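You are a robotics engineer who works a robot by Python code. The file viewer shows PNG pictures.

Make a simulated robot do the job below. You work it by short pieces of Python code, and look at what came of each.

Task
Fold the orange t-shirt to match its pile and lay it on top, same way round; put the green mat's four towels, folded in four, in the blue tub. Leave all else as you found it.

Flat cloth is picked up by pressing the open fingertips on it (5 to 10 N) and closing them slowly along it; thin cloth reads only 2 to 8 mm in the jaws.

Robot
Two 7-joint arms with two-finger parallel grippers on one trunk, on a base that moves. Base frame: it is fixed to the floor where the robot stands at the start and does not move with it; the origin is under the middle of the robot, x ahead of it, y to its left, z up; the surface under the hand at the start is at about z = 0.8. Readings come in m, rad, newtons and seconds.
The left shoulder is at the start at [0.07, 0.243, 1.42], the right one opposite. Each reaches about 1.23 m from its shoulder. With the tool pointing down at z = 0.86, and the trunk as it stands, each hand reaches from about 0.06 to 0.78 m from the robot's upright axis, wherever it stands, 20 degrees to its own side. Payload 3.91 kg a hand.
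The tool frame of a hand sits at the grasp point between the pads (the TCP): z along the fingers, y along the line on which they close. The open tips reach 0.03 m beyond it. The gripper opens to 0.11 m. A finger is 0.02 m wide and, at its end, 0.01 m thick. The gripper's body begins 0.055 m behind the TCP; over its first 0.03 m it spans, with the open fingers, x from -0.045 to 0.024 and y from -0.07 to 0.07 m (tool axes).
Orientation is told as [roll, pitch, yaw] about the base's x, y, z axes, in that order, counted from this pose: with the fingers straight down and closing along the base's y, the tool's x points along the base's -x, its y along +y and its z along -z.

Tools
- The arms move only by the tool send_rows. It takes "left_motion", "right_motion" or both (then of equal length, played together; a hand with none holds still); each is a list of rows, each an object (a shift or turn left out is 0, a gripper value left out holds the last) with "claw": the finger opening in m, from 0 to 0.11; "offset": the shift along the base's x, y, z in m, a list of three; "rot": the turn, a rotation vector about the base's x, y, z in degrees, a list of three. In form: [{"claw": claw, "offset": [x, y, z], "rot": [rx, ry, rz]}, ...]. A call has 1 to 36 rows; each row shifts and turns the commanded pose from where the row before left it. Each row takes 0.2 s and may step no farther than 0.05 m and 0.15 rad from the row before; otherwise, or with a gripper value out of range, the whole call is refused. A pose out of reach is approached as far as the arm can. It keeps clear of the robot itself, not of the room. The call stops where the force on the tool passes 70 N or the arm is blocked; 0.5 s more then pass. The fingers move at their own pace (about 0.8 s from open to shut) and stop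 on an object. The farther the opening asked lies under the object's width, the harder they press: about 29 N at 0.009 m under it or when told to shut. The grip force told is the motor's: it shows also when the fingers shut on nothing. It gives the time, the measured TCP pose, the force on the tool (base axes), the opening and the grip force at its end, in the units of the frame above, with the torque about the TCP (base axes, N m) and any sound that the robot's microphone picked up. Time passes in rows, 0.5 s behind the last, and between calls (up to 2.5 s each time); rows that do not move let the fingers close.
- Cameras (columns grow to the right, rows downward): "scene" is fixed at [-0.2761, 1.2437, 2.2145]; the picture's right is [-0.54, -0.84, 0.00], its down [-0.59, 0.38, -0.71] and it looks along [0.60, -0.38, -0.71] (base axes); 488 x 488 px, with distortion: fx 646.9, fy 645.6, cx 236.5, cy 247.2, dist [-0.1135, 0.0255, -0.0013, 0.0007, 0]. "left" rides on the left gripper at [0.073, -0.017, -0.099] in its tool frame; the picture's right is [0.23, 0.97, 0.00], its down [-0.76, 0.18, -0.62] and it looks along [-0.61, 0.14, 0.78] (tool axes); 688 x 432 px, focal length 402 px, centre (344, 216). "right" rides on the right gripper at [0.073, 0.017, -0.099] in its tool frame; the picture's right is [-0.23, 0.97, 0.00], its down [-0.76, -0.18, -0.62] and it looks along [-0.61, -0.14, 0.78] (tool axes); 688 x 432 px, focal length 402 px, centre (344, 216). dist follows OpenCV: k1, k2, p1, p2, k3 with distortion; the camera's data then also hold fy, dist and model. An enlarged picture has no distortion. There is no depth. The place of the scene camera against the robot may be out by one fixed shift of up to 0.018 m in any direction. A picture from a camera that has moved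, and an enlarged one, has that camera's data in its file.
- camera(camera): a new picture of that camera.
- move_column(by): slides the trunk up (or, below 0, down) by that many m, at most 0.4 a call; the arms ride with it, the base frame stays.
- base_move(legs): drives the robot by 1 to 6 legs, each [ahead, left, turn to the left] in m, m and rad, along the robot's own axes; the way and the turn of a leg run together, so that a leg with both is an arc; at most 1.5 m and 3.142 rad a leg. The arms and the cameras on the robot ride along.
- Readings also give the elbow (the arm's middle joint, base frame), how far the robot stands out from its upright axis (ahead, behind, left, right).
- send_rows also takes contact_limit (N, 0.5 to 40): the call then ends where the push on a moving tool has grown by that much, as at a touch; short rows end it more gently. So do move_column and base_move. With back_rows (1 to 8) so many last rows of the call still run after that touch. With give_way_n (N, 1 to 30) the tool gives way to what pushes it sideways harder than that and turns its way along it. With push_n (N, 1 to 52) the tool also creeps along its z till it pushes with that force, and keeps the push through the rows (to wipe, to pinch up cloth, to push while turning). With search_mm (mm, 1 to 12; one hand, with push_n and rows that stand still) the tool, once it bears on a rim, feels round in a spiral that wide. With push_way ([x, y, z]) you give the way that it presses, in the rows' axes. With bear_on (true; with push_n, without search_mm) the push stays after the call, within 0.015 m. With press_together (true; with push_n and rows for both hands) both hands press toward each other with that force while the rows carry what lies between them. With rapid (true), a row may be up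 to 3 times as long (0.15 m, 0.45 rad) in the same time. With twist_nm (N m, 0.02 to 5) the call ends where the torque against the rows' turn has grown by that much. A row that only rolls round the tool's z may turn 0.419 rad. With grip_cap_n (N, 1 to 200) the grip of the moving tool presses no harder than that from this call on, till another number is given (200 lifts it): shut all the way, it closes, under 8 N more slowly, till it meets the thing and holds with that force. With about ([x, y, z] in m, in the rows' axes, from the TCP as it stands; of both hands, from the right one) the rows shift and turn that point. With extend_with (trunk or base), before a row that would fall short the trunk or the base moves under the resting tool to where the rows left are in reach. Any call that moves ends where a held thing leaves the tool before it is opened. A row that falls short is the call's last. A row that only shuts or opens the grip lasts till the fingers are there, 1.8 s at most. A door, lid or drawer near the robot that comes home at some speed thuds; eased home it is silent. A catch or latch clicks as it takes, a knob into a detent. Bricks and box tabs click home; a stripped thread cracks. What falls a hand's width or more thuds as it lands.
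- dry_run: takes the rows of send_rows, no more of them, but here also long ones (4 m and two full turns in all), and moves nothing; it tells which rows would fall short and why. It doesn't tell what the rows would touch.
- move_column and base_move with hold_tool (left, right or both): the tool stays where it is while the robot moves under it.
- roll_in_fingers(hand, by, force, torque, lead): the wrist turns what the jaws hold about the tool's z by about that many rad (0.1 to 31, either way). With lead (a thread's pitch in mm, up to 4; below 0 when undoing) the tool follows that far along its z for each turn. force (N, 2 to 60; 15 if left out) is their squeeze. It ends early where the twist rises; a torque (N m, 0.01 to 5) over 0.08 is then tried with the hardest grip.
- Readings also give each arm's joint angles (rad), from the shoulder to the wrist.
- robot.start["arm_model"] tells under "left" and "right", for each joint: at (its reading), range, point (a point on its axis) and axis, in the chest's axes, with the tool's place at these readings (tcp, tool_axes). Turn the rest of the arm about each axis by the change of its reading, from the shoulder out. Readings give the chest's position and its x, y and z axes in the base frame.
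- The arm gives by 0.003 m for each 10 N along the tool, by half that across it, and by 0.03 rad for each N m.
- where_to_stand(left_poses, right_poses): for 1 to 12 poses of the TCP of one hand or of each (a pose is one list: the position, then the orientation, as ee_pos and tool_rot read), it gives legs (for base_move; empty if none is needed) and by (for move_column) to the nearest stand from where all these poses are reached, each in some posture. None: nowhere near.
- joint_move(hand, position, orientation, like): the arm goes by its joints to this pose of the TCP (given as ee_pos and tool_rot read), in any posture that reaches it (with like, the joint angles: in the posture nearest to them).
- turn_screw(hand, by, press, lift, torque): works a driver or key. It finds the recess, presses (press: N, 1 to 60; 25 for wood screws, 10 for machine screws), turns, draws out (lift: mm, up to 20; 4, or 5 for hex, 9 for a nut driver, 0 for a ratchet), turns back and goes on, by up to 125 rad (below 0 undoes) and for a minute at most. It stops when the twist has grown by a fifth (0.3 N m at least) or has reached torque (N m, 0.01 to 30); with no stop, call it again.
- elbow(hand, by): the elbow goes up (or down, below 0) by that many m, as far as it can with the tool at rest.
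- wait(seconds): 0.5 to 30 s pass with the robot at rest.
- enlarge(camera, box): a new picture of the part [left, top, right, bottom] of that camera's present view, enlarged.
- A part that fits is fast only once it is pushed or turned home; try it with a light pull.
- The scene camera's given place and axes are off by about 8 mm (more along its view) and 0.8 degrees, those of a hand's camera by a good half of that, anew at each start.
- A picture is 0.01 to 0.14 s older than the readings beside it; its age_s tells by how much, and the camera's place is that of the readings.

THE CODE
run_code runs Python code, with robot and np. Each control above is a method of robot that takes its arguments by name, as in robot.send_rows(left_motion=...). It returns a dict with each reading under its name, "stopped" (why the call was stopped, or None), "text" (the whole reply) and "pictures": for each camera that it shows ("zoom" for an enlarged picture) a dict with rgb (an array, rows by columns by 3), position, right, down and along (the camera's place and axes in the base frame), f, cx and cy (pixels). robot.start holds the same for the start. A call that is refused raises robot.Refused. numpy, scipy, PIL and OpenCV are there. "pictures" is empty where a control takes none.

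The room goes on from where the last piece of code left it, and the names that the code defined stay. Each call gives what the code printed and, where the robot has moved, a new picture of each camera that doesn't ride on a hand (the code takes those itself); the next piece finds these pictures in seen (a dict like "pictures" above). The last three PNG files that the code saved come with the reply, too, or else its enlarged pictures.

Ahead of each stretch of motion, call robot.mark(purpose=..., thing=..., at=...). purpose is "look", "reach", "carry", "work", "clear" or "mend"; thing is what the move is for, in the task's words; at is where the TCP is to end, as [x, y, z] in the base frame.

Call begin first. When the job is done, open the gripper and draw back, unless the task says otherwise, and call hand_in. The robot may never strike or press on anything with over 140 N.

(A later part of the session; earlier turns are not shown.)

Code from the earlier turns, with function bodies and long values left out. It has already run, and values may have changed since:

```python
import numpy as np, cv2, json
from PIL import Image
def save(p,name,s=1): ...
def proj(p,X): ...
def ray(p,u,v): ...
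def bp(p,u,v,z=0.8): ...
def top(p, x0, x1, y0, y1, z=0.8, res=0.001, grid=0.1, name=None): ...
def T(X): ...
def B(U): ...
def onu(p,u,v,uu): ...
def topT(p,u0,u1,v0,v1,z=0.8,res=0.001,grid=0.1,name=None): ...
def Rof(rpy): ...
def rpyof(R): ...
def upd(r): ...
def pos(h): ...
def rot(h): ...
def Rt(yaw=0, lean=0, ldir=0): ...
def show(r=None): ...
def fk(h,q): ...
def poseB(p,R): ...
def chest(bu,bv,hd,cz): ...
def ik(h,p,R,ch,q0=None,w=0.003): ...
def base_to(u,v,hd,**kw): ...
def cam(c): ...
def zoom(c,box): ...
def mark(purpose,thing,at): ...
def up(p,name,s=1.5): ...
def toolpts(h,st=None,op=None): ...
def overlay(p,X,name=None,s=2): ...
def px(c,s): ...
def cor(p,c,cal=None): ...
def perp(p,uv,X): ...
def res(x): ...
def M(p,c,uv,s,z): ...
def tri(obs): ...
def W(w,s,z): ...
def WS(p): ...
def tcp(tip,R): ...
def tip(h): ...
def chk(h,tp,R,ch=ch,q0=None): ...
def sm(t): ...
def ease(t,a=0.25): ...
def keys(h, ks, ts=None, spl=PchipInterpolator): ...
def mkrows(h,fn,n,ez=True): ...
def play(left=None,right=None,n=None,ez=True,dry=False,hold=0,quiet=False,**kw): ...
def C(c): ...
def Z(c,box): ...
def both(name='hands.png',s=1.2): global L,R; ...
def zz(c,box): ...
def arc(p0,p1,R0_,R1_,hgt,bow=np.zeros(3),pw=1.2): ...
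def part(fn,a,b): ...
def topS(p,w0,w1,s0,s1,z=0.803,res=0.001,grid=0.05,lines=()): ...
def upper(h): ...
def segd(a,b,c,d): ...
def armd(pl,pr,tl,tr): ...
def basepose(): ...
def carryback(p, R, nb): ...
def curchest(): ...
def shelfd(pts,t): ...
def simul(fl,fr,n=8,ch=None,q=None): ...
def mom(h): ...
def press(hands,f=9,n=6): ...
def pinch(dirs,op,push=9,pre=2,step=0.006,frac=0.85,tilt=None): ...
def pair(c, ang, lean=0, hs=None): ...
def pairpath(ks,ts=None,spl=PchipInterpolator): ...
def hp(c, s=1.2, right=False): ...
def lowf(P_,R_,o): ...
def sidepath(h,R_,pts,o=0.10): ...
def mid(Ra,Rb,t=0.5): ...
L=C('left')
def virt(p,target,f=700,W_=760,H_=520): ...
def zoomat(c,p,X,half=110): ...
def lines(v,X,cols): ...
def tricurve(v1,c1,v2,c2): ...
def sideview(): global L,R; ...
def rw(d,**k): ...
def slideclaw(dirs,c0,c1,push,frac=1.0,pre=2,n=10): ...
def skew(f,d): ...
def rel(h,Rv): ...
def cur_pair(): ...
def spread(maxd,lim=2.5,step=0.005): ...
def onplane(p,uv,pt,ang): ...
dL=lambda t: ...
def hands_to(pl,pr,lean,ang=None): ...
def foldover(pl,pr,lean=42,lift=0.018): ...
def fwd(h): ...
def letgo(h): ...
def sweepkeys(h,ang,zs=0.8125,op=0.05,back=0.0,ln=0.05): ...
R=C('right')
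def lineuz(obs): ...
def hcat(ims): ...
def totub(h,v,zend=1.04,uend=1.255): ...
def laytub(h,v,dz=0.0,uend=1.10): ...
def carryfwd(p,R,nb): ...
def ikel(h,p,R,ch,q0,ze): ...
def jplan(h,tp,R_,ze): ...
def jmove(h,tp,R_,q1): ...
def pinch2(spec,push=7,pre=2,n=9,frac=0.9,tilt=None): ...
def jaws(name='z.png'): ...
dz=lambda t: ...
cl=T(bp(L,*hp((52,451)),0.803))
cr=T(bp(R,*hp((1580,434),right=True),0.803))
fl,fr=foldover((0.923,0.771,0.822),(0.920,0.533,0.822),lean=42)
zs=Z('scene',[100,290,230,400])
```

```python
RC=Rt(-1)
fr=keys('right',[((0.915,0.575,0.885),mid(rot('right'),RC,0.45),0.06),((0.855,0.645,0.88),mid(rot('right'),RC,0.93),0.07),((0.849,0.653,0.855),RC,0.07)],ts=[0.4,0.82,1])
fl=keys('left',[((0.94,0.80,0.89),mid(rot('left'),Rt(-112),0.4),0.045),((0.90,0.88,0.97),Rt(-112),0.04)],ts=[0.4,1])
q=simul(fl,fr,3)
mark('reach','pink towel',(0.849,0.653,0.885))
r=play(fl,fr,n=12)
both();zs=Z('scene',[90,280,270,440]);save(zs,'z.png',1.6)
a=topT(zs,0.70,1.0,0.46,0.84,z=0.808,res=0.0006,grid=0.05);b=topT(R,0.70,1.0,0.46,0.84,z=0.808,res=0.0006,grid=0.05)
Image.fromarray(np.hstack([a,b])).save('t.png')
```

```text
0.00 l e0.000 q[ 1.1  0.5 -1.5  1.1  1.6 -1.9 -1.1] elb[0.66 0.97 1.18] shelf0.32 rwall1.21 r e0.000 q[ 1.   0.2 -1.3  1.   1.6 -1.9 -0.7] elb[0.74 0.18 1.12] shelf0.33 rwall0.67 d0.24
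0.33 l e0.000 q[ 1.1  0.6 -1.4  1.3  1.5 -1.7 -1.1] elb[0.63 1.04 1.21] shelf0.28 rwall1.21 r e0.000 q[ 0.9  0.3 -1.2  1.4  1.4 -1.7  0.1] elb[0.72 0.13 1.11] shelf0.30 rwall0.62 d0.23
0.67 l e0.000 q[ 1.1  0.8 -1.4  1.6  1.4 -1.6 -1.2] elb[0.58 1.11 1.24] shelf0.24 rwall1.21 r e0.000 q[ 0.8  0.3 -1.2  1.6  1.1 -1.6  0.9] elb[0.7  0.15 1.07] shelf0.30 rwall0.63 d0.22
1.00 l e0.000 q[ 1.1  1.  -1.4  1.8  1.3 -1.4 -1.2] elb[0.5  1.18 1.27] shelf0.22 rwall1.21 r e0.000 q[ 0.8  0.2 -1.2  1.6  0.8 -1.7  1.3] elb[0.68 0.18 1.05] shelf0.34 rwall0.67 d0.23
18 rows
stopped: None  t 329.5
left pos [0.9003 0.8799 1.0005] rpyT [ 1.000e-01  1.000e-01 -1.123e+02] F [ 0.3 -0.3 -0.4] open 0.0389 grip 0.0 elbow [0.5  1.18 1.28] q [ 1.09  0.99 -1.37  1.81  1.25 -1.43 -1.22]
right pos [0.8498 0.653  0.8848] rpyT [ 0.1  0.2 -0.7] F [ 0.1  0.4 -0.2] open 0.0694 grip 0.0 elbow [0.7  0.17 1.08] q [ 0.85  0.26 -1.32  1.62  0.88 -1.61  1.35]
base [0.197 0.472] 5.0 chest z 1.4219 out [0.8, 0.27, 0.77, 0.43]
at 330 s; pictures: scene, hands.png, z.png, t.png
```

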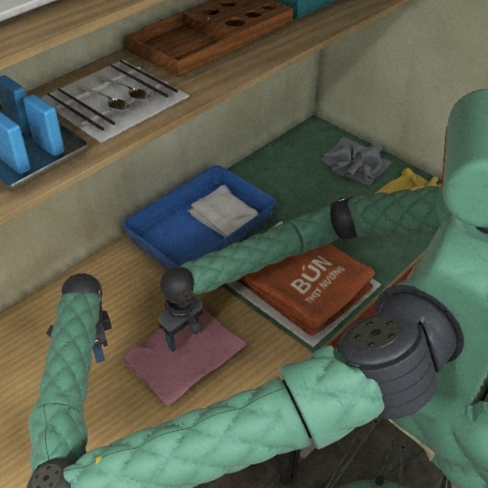

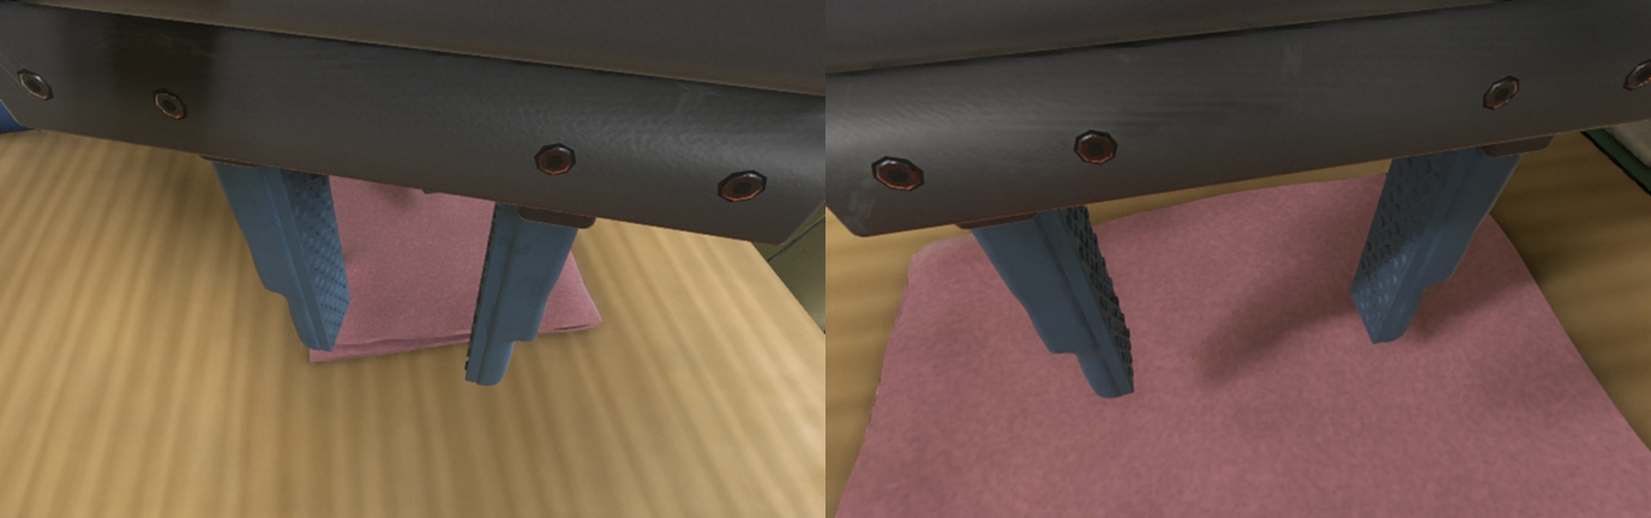

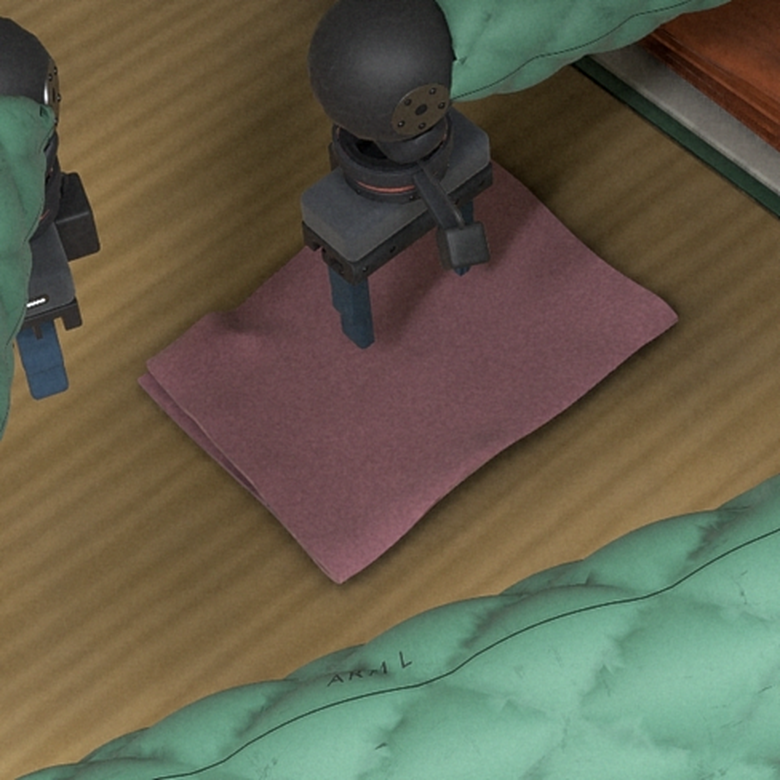

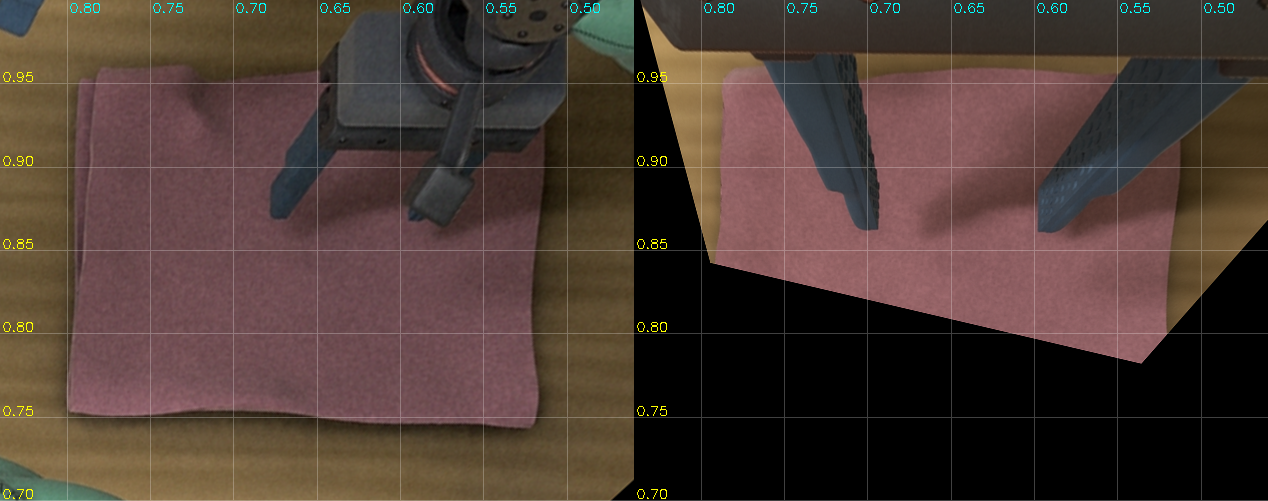

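```python
RC=Rt(-1.5)
r=play(None,keys('right',[((0.851,0.655,0.813),RC,0.07)]),n=3,quiet=True)
mark('work','pink towel',(0.851,0.655,0.835))
r=pinch({'right':(0,0)},0.07,push=10,pre=4,step=0.007,frac=0)
both();save(Z('scene',[90,280,270,440]),'z.png',1.6)
```

```text
stopped: None  t 336.1
left pos [0.9    0.8798 1.0007] rpyT [ 1.000e-01  1.000e-01 -1.123e+02] F [ 0.5  0.4 -0.1] open 0.0389 grip 0.0 elbow [0.5  1.18 1.28] q [ 1.1   0.99 -1.39  1.81  1.26 -1.42 -1.22]
right pos [0.8507 0.655  0.8364] rpyT [-0.1 -0.5 -1.6] F [-0.2 -0.1 10.2] open 0.0111 grip 27.2 elbow [0.69 0.18 1.07] q [ 0.83  0.25 -1.36  1.56  0.84 -1.55  1.34]
base [0.197 0.472] 5.0 chest z 1.4212 out [0.8, 0.27, 0.77, 0.42]
at 336 s; pictures: scene, hands.png, z.png
```

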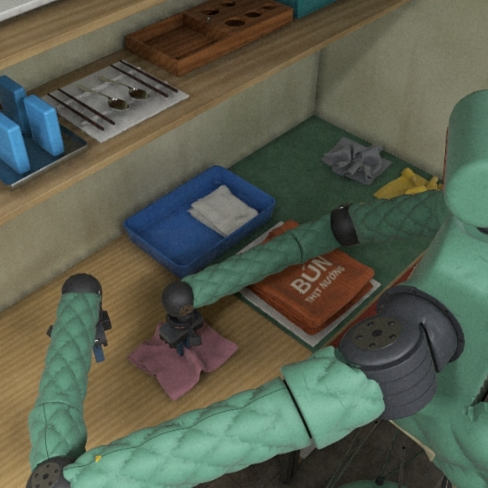

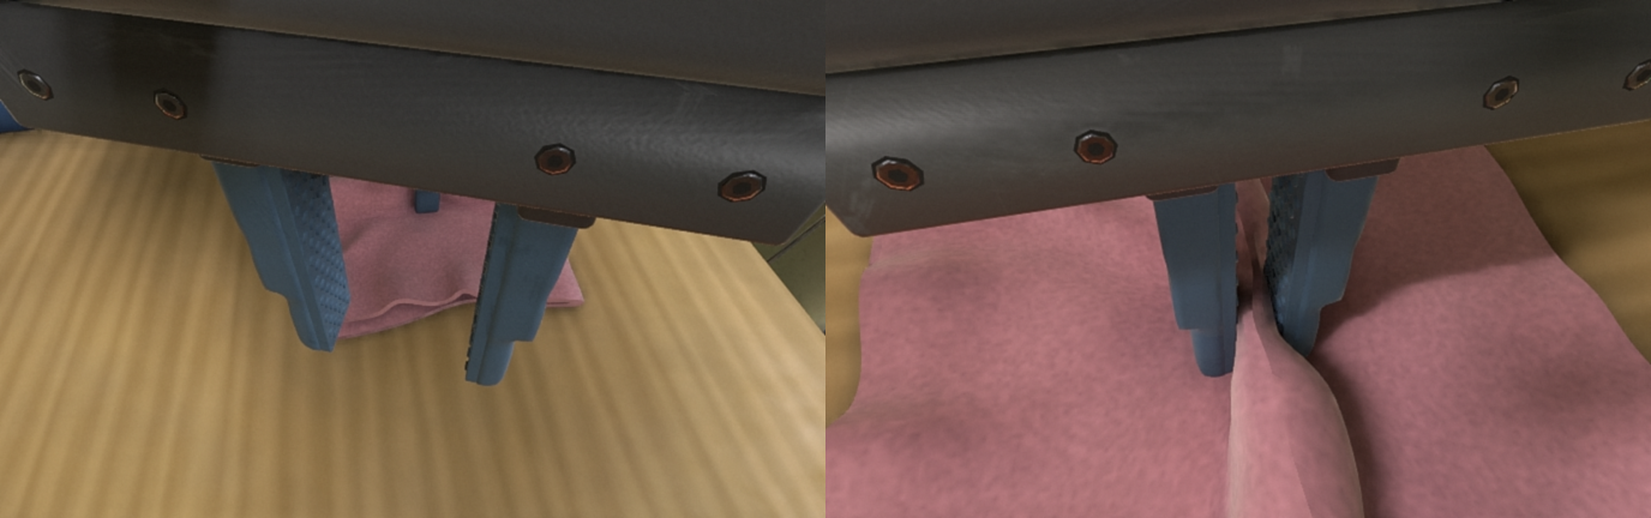

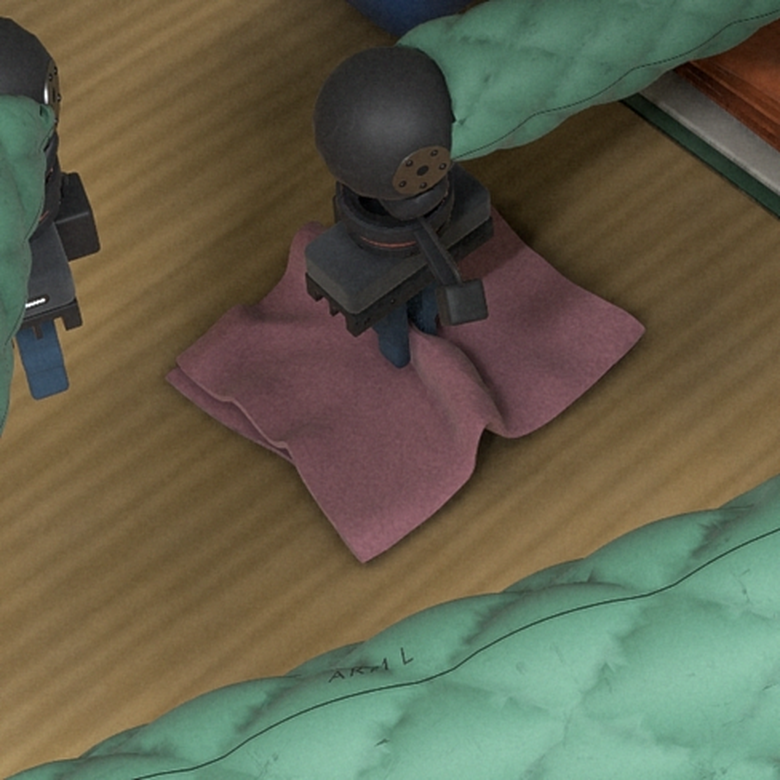

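```python
mark('carry','pink towel',(0.855,0.65,1.02))
r=play(None,keys('right',[((0.855,0.65,0.99),RC)]),n=9)
both();save(Z('scene',[90,240,270,420]),'z.png',1.6)
```

```text
9 rows
stopped: None  t 338.3
left pos [0.9002 0.8798 1.0005] rpyT [ 1.000e-01  1.000e-01 -1.123e+02] F [ 0.1  0.1 -0.1] open 0.0389 grip 0.1 elbow [0.5  1.18 1.28] q [ 1.1   0.99 -1.39  1.82  1.26 -1.42 -1.22]
right pos [0.8545 0.6501 1.0161] rpyT [-0.3  0.3 -1.5] F [-0.2 -0.1 -0.8] open 0.0109 grip 25.9 elbow [0.73 0.17 1.12] q [ 0.95  0.27 -1.24  1.76  1.   -1.79  1.43]
base [0.197 0.472] 5.0 chest z 1.4211 out [0.8, 0.27, 0.77, 0.43]
at 339 s; pictures: scene, hands.png, z.png
```

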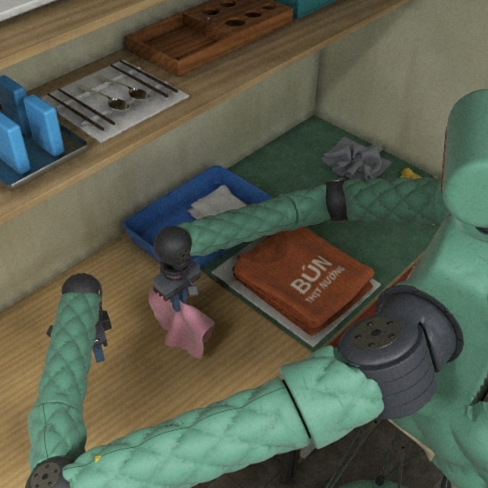

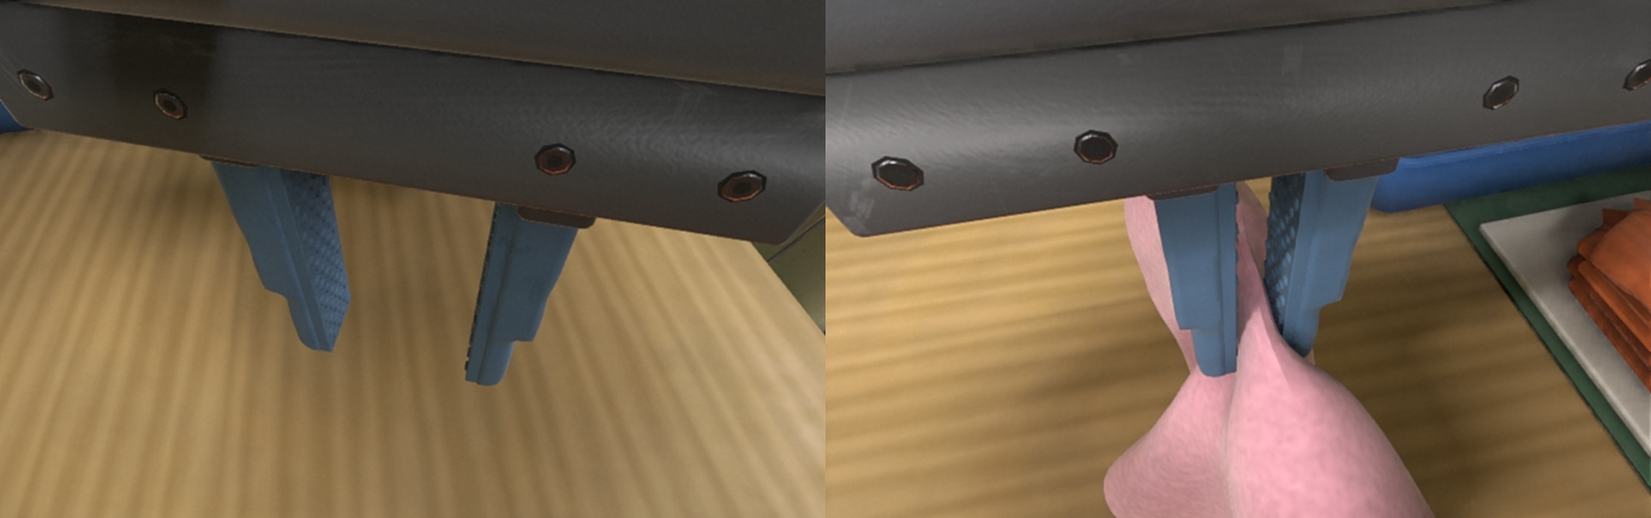

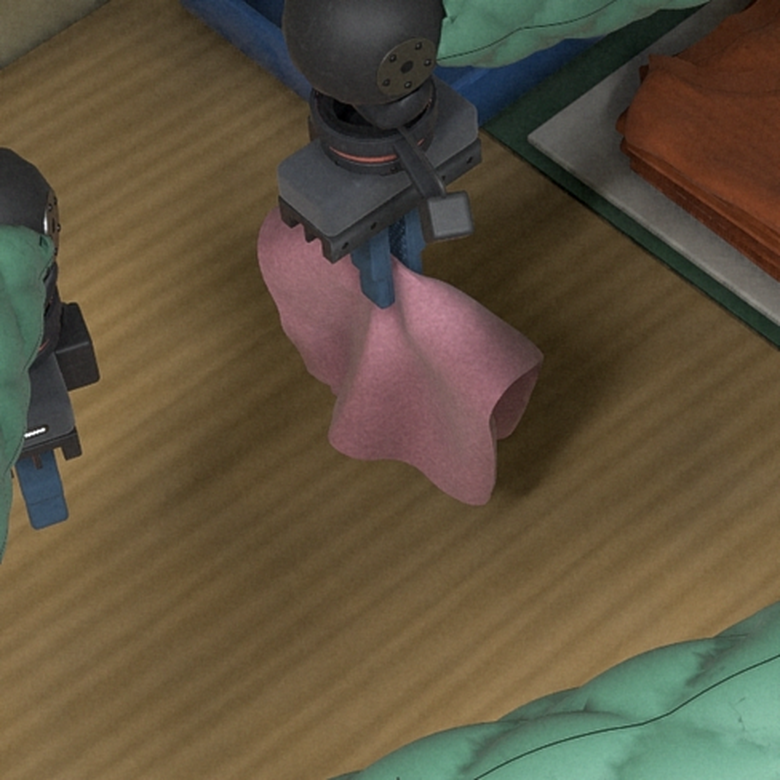

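```python
RT_=lambda l:Rt(0,l,-90)
fr=keys('right',[((0.94,0.59,1.025),RT_(6)),((1.09,0.485,1.035),RT_(18)),((1.165,0.425,1.005),RT_(28)),((1.175,0.415,0.965),RT_(32))],ts=[0.27,0.6,0.85,1])
q=simul(None,fr,4)
f2=lambda t:(np.array([1.175,0.415-0.09*t,0.965-0.125*t]),RT_(32+16*t),0)
simul(None,f2,2,q=q)
mark('carry','pink towel',(1.175,0.40,0.99))
r=play(None,fr,n=13)
both();save(Z('scene',[110,130,270,290]),'z.png',1.6)
```

```text
0.00 l e0.000 q[ 1.1  1.  -1.4  1.8  1.3 -1.4 -1.2] elb[0.51 1.18 1.28] shelf0.22 rwall1.21 r e0.000 q[ 1.   0.3 -1.2  1.7  1.  -1.8  1.4] elb[0.73 0.17 1.12] shelf0.23 rwall0.66 d0.23
0.25 l e0.000 q[ 1.1  1.  -1.4  1.8  1.3 -1.4 -1.2] elb[0.51 1.18 1.28] shelf0.22 rwall1.21 r e0.000 q[ 1.   0.4 -1.1  1.7  1.1 -1.7  1.2] elb[0.74 0.12 1.15] shelf0.16 rwall0.61 d0.29
0.50 l e0.000 q[ 1.1  1.  -1.4  1.8  1.3 -1.4 -1.2] elb[0.51 1.18 1.28] shelf0.22 rwall1.21 r e0.000 q[ 1.   0.4 -1.   1.5  1.2 -1.6  1. ] elb[0.74 0.08 1.16] shelf0.14 rwall0.56 d0.40
0.75 l e0.000 q[ 1.1  1.  -1.4  1.8  1.3 -1.4 -1.2] elb[0.51 1.18 1.28] shelf0.22 rwall1.21 r e0.000 q[ 1.   0.4 -0.9  1.3  1.3 -1.5  0.7] elb[0.73 0.07 1.17] shelf0.16 rwall0.55 d0.51
1.00 l e0.000 q[ 1.1  1.  -1.4  1.8  1.3 -1.4 -1.2] elb[0.51 1.18 1.28] shelf0.22 rwall1.21 r e0.000 q[ 0.9  0.4 -0.9  1.1  1.4 -1.4  0.5] elb[0.73 0.08 1.15] shelf0.23 rwall0.56 d0.55
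0.00 l e0.000 q[ 1.1  1.  -1.4  1.8  1.3 -1.4 -1.2] elb[0.51 1.18 1.28] shelf0.22 rwall1.21 r e0.000 q[ 0.9  0.4 -0.9  1.1  1.4 -1.4  0.5] elb[0.73 0.08 1.15] shelf0.23 rwall0.56 d0.55
0.50 l e0.000 q[ 1.1  1.  -1.4  1.8  1.3 -1.4 -1.2] elb[0.51 1.18 1.28] shelf0.22 rwall1.21 r e0.000 q[ 0.9  0.4 -0.8  1.   1.5 -1.3  0.3] elb[0.7  0.07 1.12] shelf0.29 rwall0.56 d0.60
1.00 l e0.000 q[ 1.1  1.  -1.4  1.8  1.3 -1.4 -1.2] elb[0.51 1.18 1.28] shelf0.22 rwall1.21 r e0.000 q[ 0.8  0.4 -0.7  0.8  1.6 -1.3  0. ] elb[0.69 0.08 1.1 ] shelf0.35 rwall0.57 d0.65
17 rows
stopped: None  t 343.0
left pos [0.9001 0.8798 1.0005] rpyT [ 1.000e-01  1.000e-01 -1.123e+02] F [ 0.4  0.2 -0.2] open 0.0389 grip 0.1 elbow [0.5  1.18 1.28] q [ 1.1   1.   -1.39  1.82  1.26 -1.42 -1.22]
right pos [1.1757 0.3988 0.9902] rpyT [32.1  0.1 -0.1] F [-0.1  0.4 -0.4] open 0.0105 grip 25.0 elbow [0.72 0.07 1.15] q [ 0.94  0.45 -0.86  1.13  1.38 -1.36  0.49]
base [0.197 0.472] 5.0 chest z 1.4217 out [1.02, 0.27, 0.77, 0.55]
at 344 s; pictures: scene, hands.png, z.png
```

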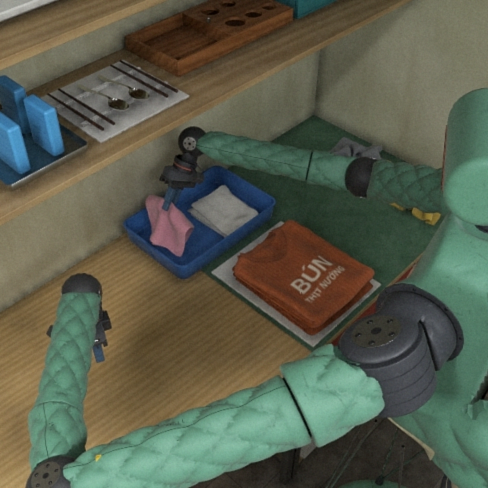

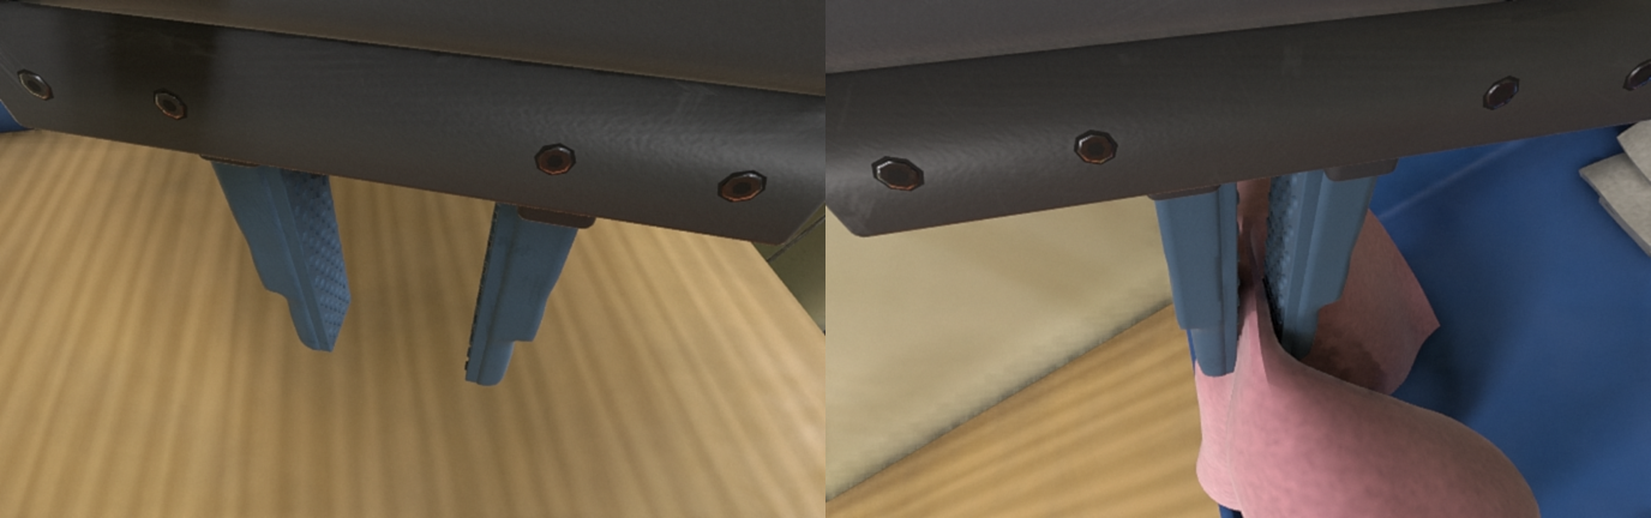

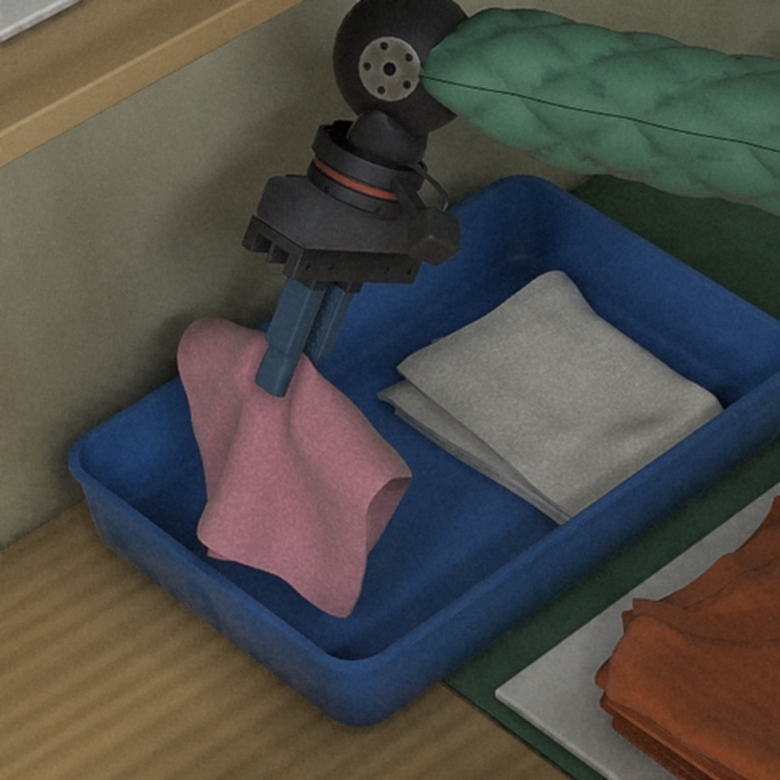

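```python
fr=keys('right',[((1.175,0.428,0.937),RT_(35)),((1.175,0.408,0.912),RT_(40)),((1.175,0.365,0.88),RT_(46)),((1.175,0.322,0.85),RT_(52))],ts=[0.25,0.45,0.73,1])
mark('carry','pink towel',(1.175,0.30,0.868))
r=play(None,fr,n=11)
both();zs=Z('scene',[110,150,270,290]);save(zs,'z.png',1.8)
```

```text
11 rows
stopped: None  t 346.8
left pos [0.9001 0.8799 1.0005] rpyT [ 1.000e-01  1.000e-01 -1.123e+02] F [ 0.   0.2 -0.1] open 0.0389 grip 0.0 elbow [0.5  1.18 1.28] q [ 1.1   1.   -1.38  1.82  1.26 -1.42 -1.22]
right pos [1.1742 0.2983 0.8684] rpyT [52.   0.1 -0. ] F [-0.3  0.5  0.1] open 0.0104 grip 24.7 elbow [0.68 0.07 1.09] q [ 0.8   0.43 -0.65  0.82  1.66 -1.31  0.01]
base [0.197 0.472] 5.0 chest z 1.4206 out [1.0, 0.27, 0.77, 0.54]
at 347 s; pictures: scene, hands.png, z.png
```

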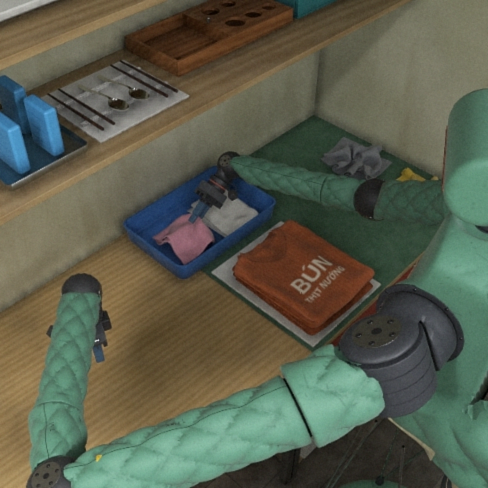

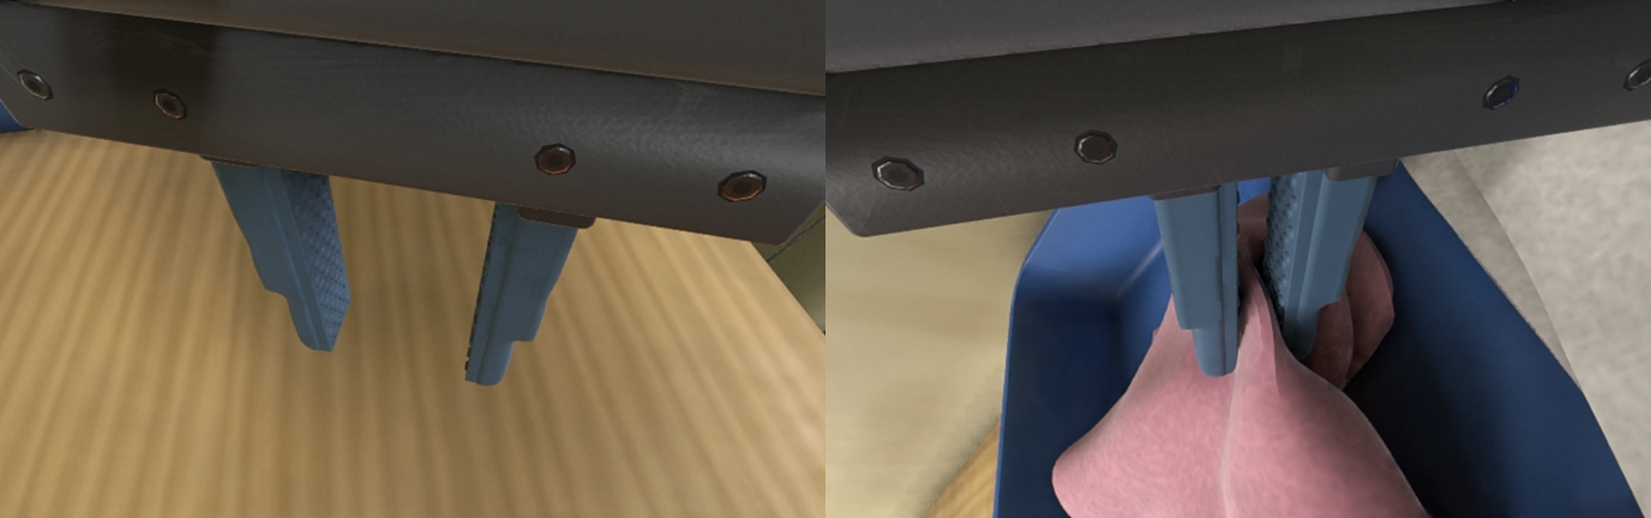

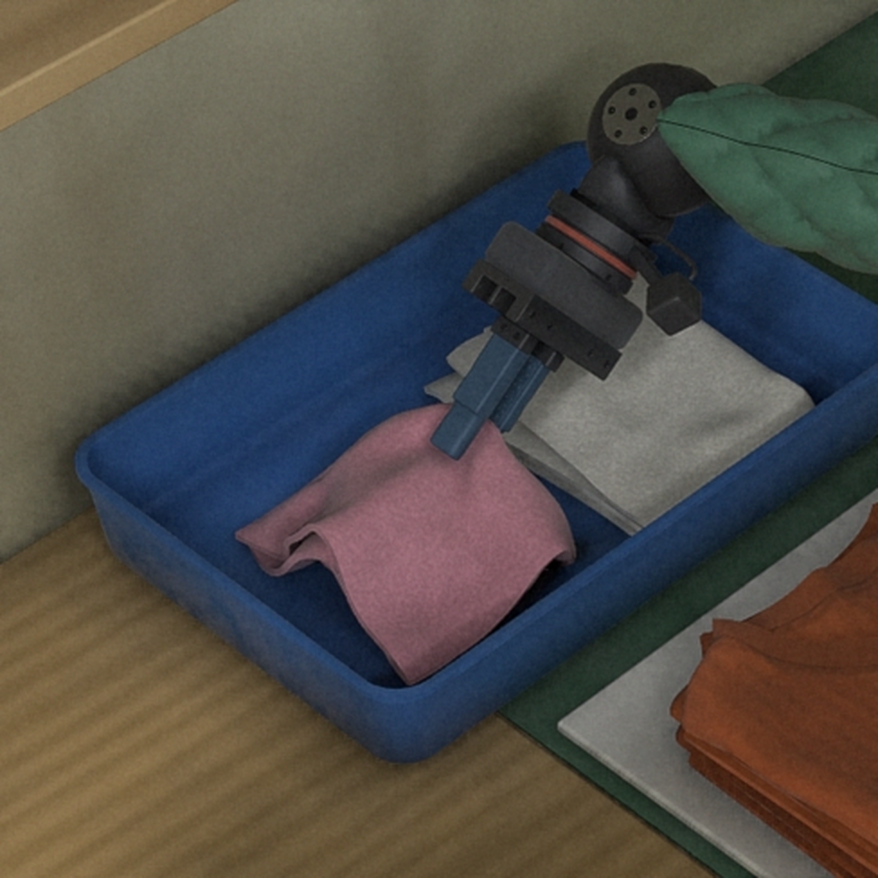

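```python
zs=Z('scene',[140,190,230,275]);save(zs,'z.png',1.8)
topT(zs,1.02,1.32,0.22,0.52,z=0.82,res=0.0004,grid=0.05,name='t.png')
Image.fromarray(zz('right',[130,0,470,290])).resize((1032,648),Image.LANCZOS).save('zr.png')
```

```text
at 347 s; pictures: z.png, t.png, zr.png
```

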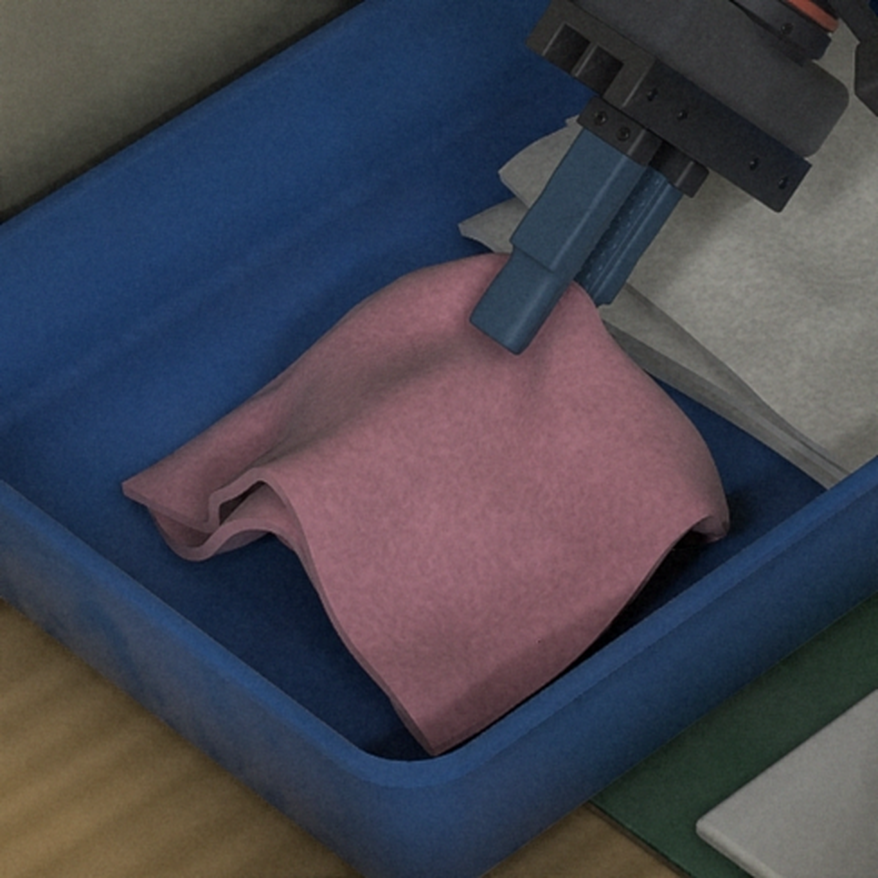

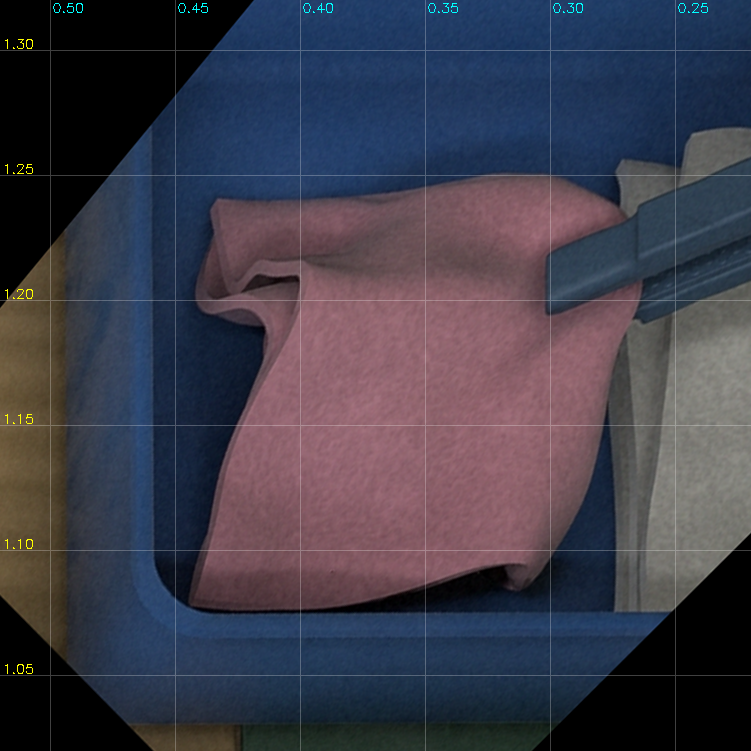

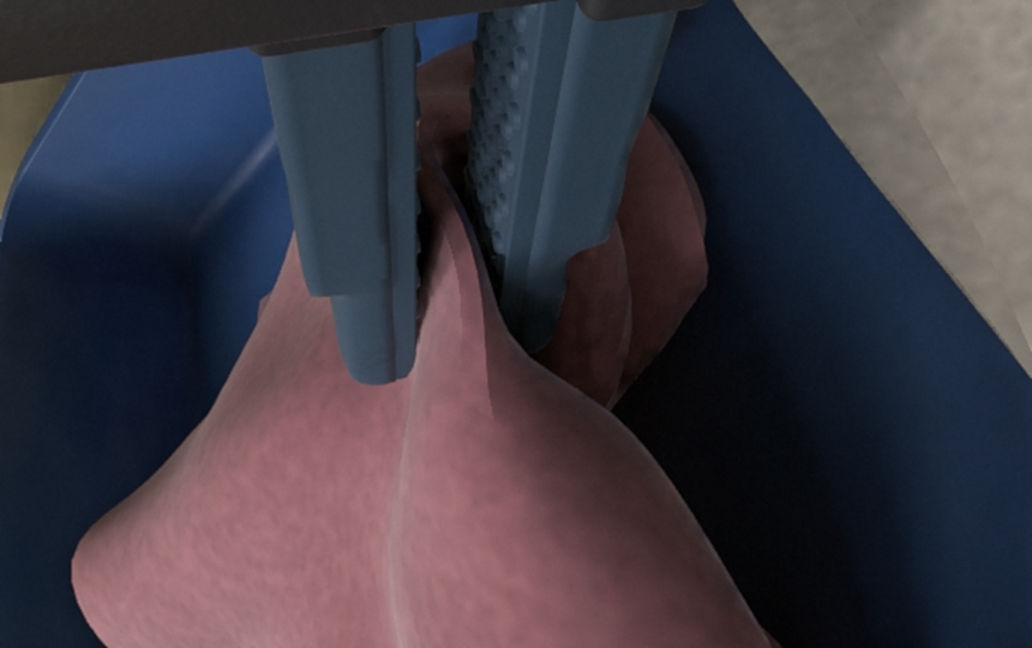

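```python
fr=keys('right',[((1.172,0.365,0.94),RT_(30)),((1.12,0.42,1.025),RT_(12)),((0.95,0.57,1.025),RT_(3)),((0.80,0.71,0.985),RT_(3)),((0.78,0.735,0.955),RT_(5))],ts=[0.2,0.38,0.63,0.88,1])
q=simul(None,fr,4)
mark('mend','pink towel',(0.78,0.733,0.985))
r=play(None,fr,n=17)
both();save(Z('scene',[100,270,280,450]),'z.png',1.6)
```

```text
0.00 l e0.000 q[ 1.1  1.  -1.4  1.8  1.3 -1.4 -1.2] elb[0.51 1.18 1.28] shelf0.22 rwall1.21 r e0.000 q[ 0.8  0.4 -0.7  0.8  1.7 -1.3 -0. ] elb[0.69 0.08 1.1 ] shelf0.35 rwall0.56 d0.66
0.25 l e0.000 q[ 1.1  1.  -1.4  1.8  1.3 -1.4 -1.2] elb[0.51 1.18 1.28] shelf0.22 rwall1.21 r e0.000 q[ 0.9  0.5 -0.9  1.1  1.3 -1.4  0.5] elb[0.72 0.06 1.15] shelf0.22 rwall0.54 d0.58
0.50 l e0.000 q[ 1.1  1.  -1.4  1.8  1.3 -1.4 -1.2] elb[0.51 1.18 1.28] shelf0.22 rwall1.21 r e0.000 q[ 1.   0.4 -1.   1.5  1.1 -1.7  1. ] elb[0.73 0.08 1.15] shelf0.14 rwall0.56 d0.42
0.75 l e0.000 q[ 1.1  1.  -1.4  1.8  1.3 -1.4 -1.2] elb[0.51 1.18 1.28] shelf0.22 rwall1.21 r e0.000 q[ 0.9  0.3 -1.1  1.7  1.  -1.8  1.3] elb[0.72 0.17 1.1 ] shelf0.20 rwall0.66 d0.24
1.00 l e0.000 q[ 1.1  1.  -1.4  1.8  1.3 -1.4 -1.2] elb[0.51 1.18 1.28] shelf0.22 rwall1.21 r e0.000 q[ 0.8  0.1 -1.2  1.7  0.9 -1.8  1.4] elb[0.69 0.24 1.06] shelf0.30 rwall0.72 d0.19
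29 rows
stopped: None  t 353.1
left pos [0.9002 0.88   1.0005] rpyT [ 1.000e-01  1.000e-01 -1.123e+02] F [ 0.1  0.3 -0.1] open 0.0389 grip 0.0 elbow [0.5  1.18 1.28] q [ 1.1   0.99 -1.39  1.82  1.26 -1.42 -1.22]
right pos [0.7804 0.7321 0.9849] rpyT [5.  0.  0.2] F [ 0.   0.1 -0.7] open 0.0099 grip 23.2 elbow [0.71 0.22 1.08] q [ 0.88  0.16 -1.29  1.77  0.91 -1.72  1.5 ]
base [0.197 0.472] 5.0 chest z 1.4213 out [0.8, 0.27, 0.77, 0.36]
at 354 s; pictures: scene, hands.png, z.png
```

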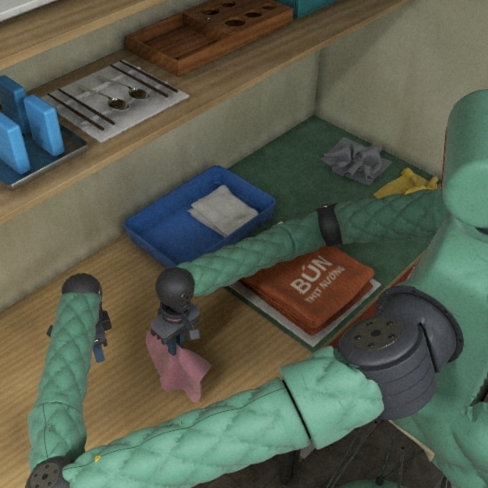

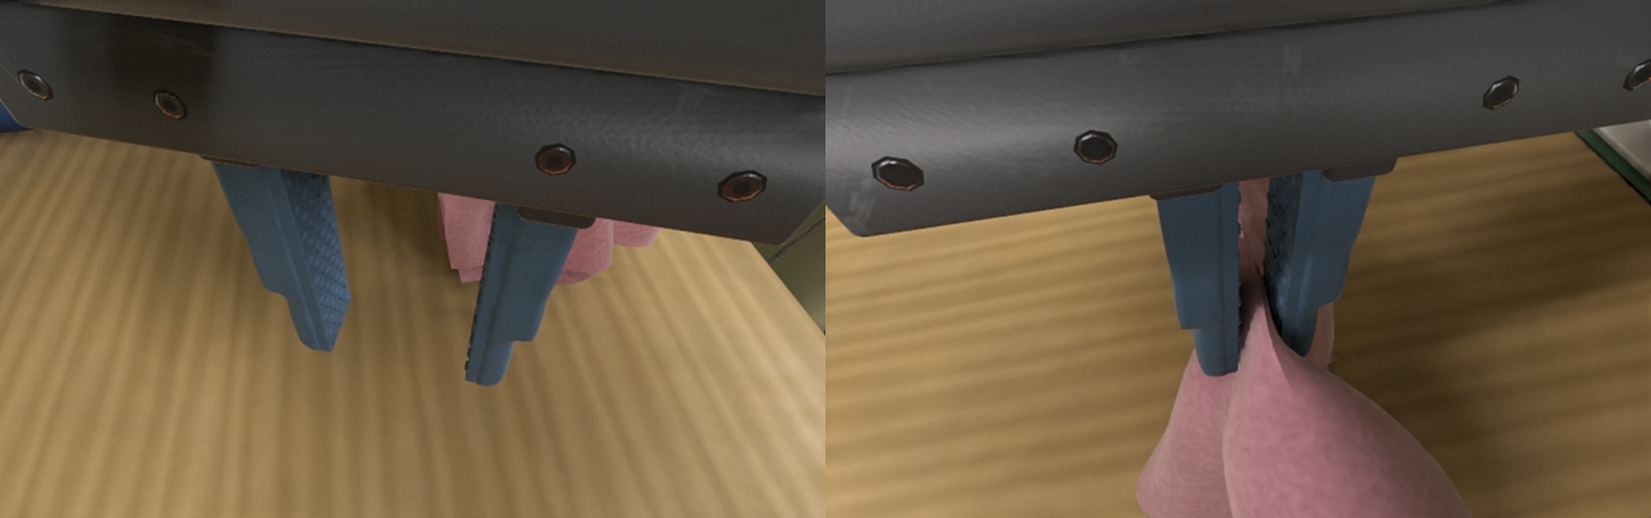

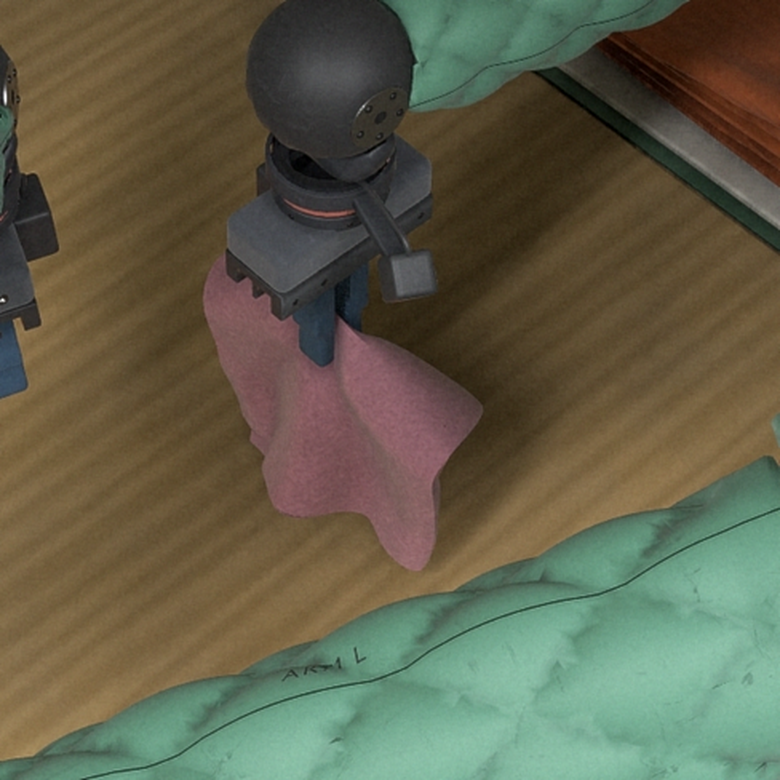

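```python
fr=keys('right',[((0.78,0.728,0.922),RT_(6)),((0.78,0.69,0.885),RT_(9)),((0.78,0.635,0.852),RT_(13)),((0.78,0.585,0.836),RT_(17)),((0.78,0.535,0.833),RT_(22))],ts=[0.17,0.38,0.6,0.8,1])
mark('mend','pink towel',(0.78,0.524,0.861))
r=play(None,fr,n=14)
both();zs=Z('scene',[130,280,280,430]);save(zs,'z.png',1.6)
topT(zs,0.62,0.94,0.44,0.76,z=0.815,res=0.0005,grid=0.05,name='t.png');
```

```text
14 rows
stopped: None  t 357.2
left pos [0.9002 0.88   1.0004] rpyT [ 1.000e-01  1.000e-01 -1.123e+02] F [-0.1  0.2 -0.2] open 0.0389 grip 0.1 elbow [0.5  1.18 1.28] q [ 1.1   0.99 -1.39  1.81  1.26 -1.42 -1.23]
right pos [0.78   0.5238 0.862 ] rpyT [22.2  0.1 -0.1] F [0.  0.5 0.4] open 0.0097 grip 22.6 elbow [ 0.59 -0.02  1.06] q [ 0.63  0.61 -1.21  1.94  0.92 -1.23  1.23]
base [0.197 0.472] 5.0 chest z 1.421 out [0.8, 0.27, 0.77, 0.61]
at 357 s; pictures: scene, hands.png, z.png, t.png
```

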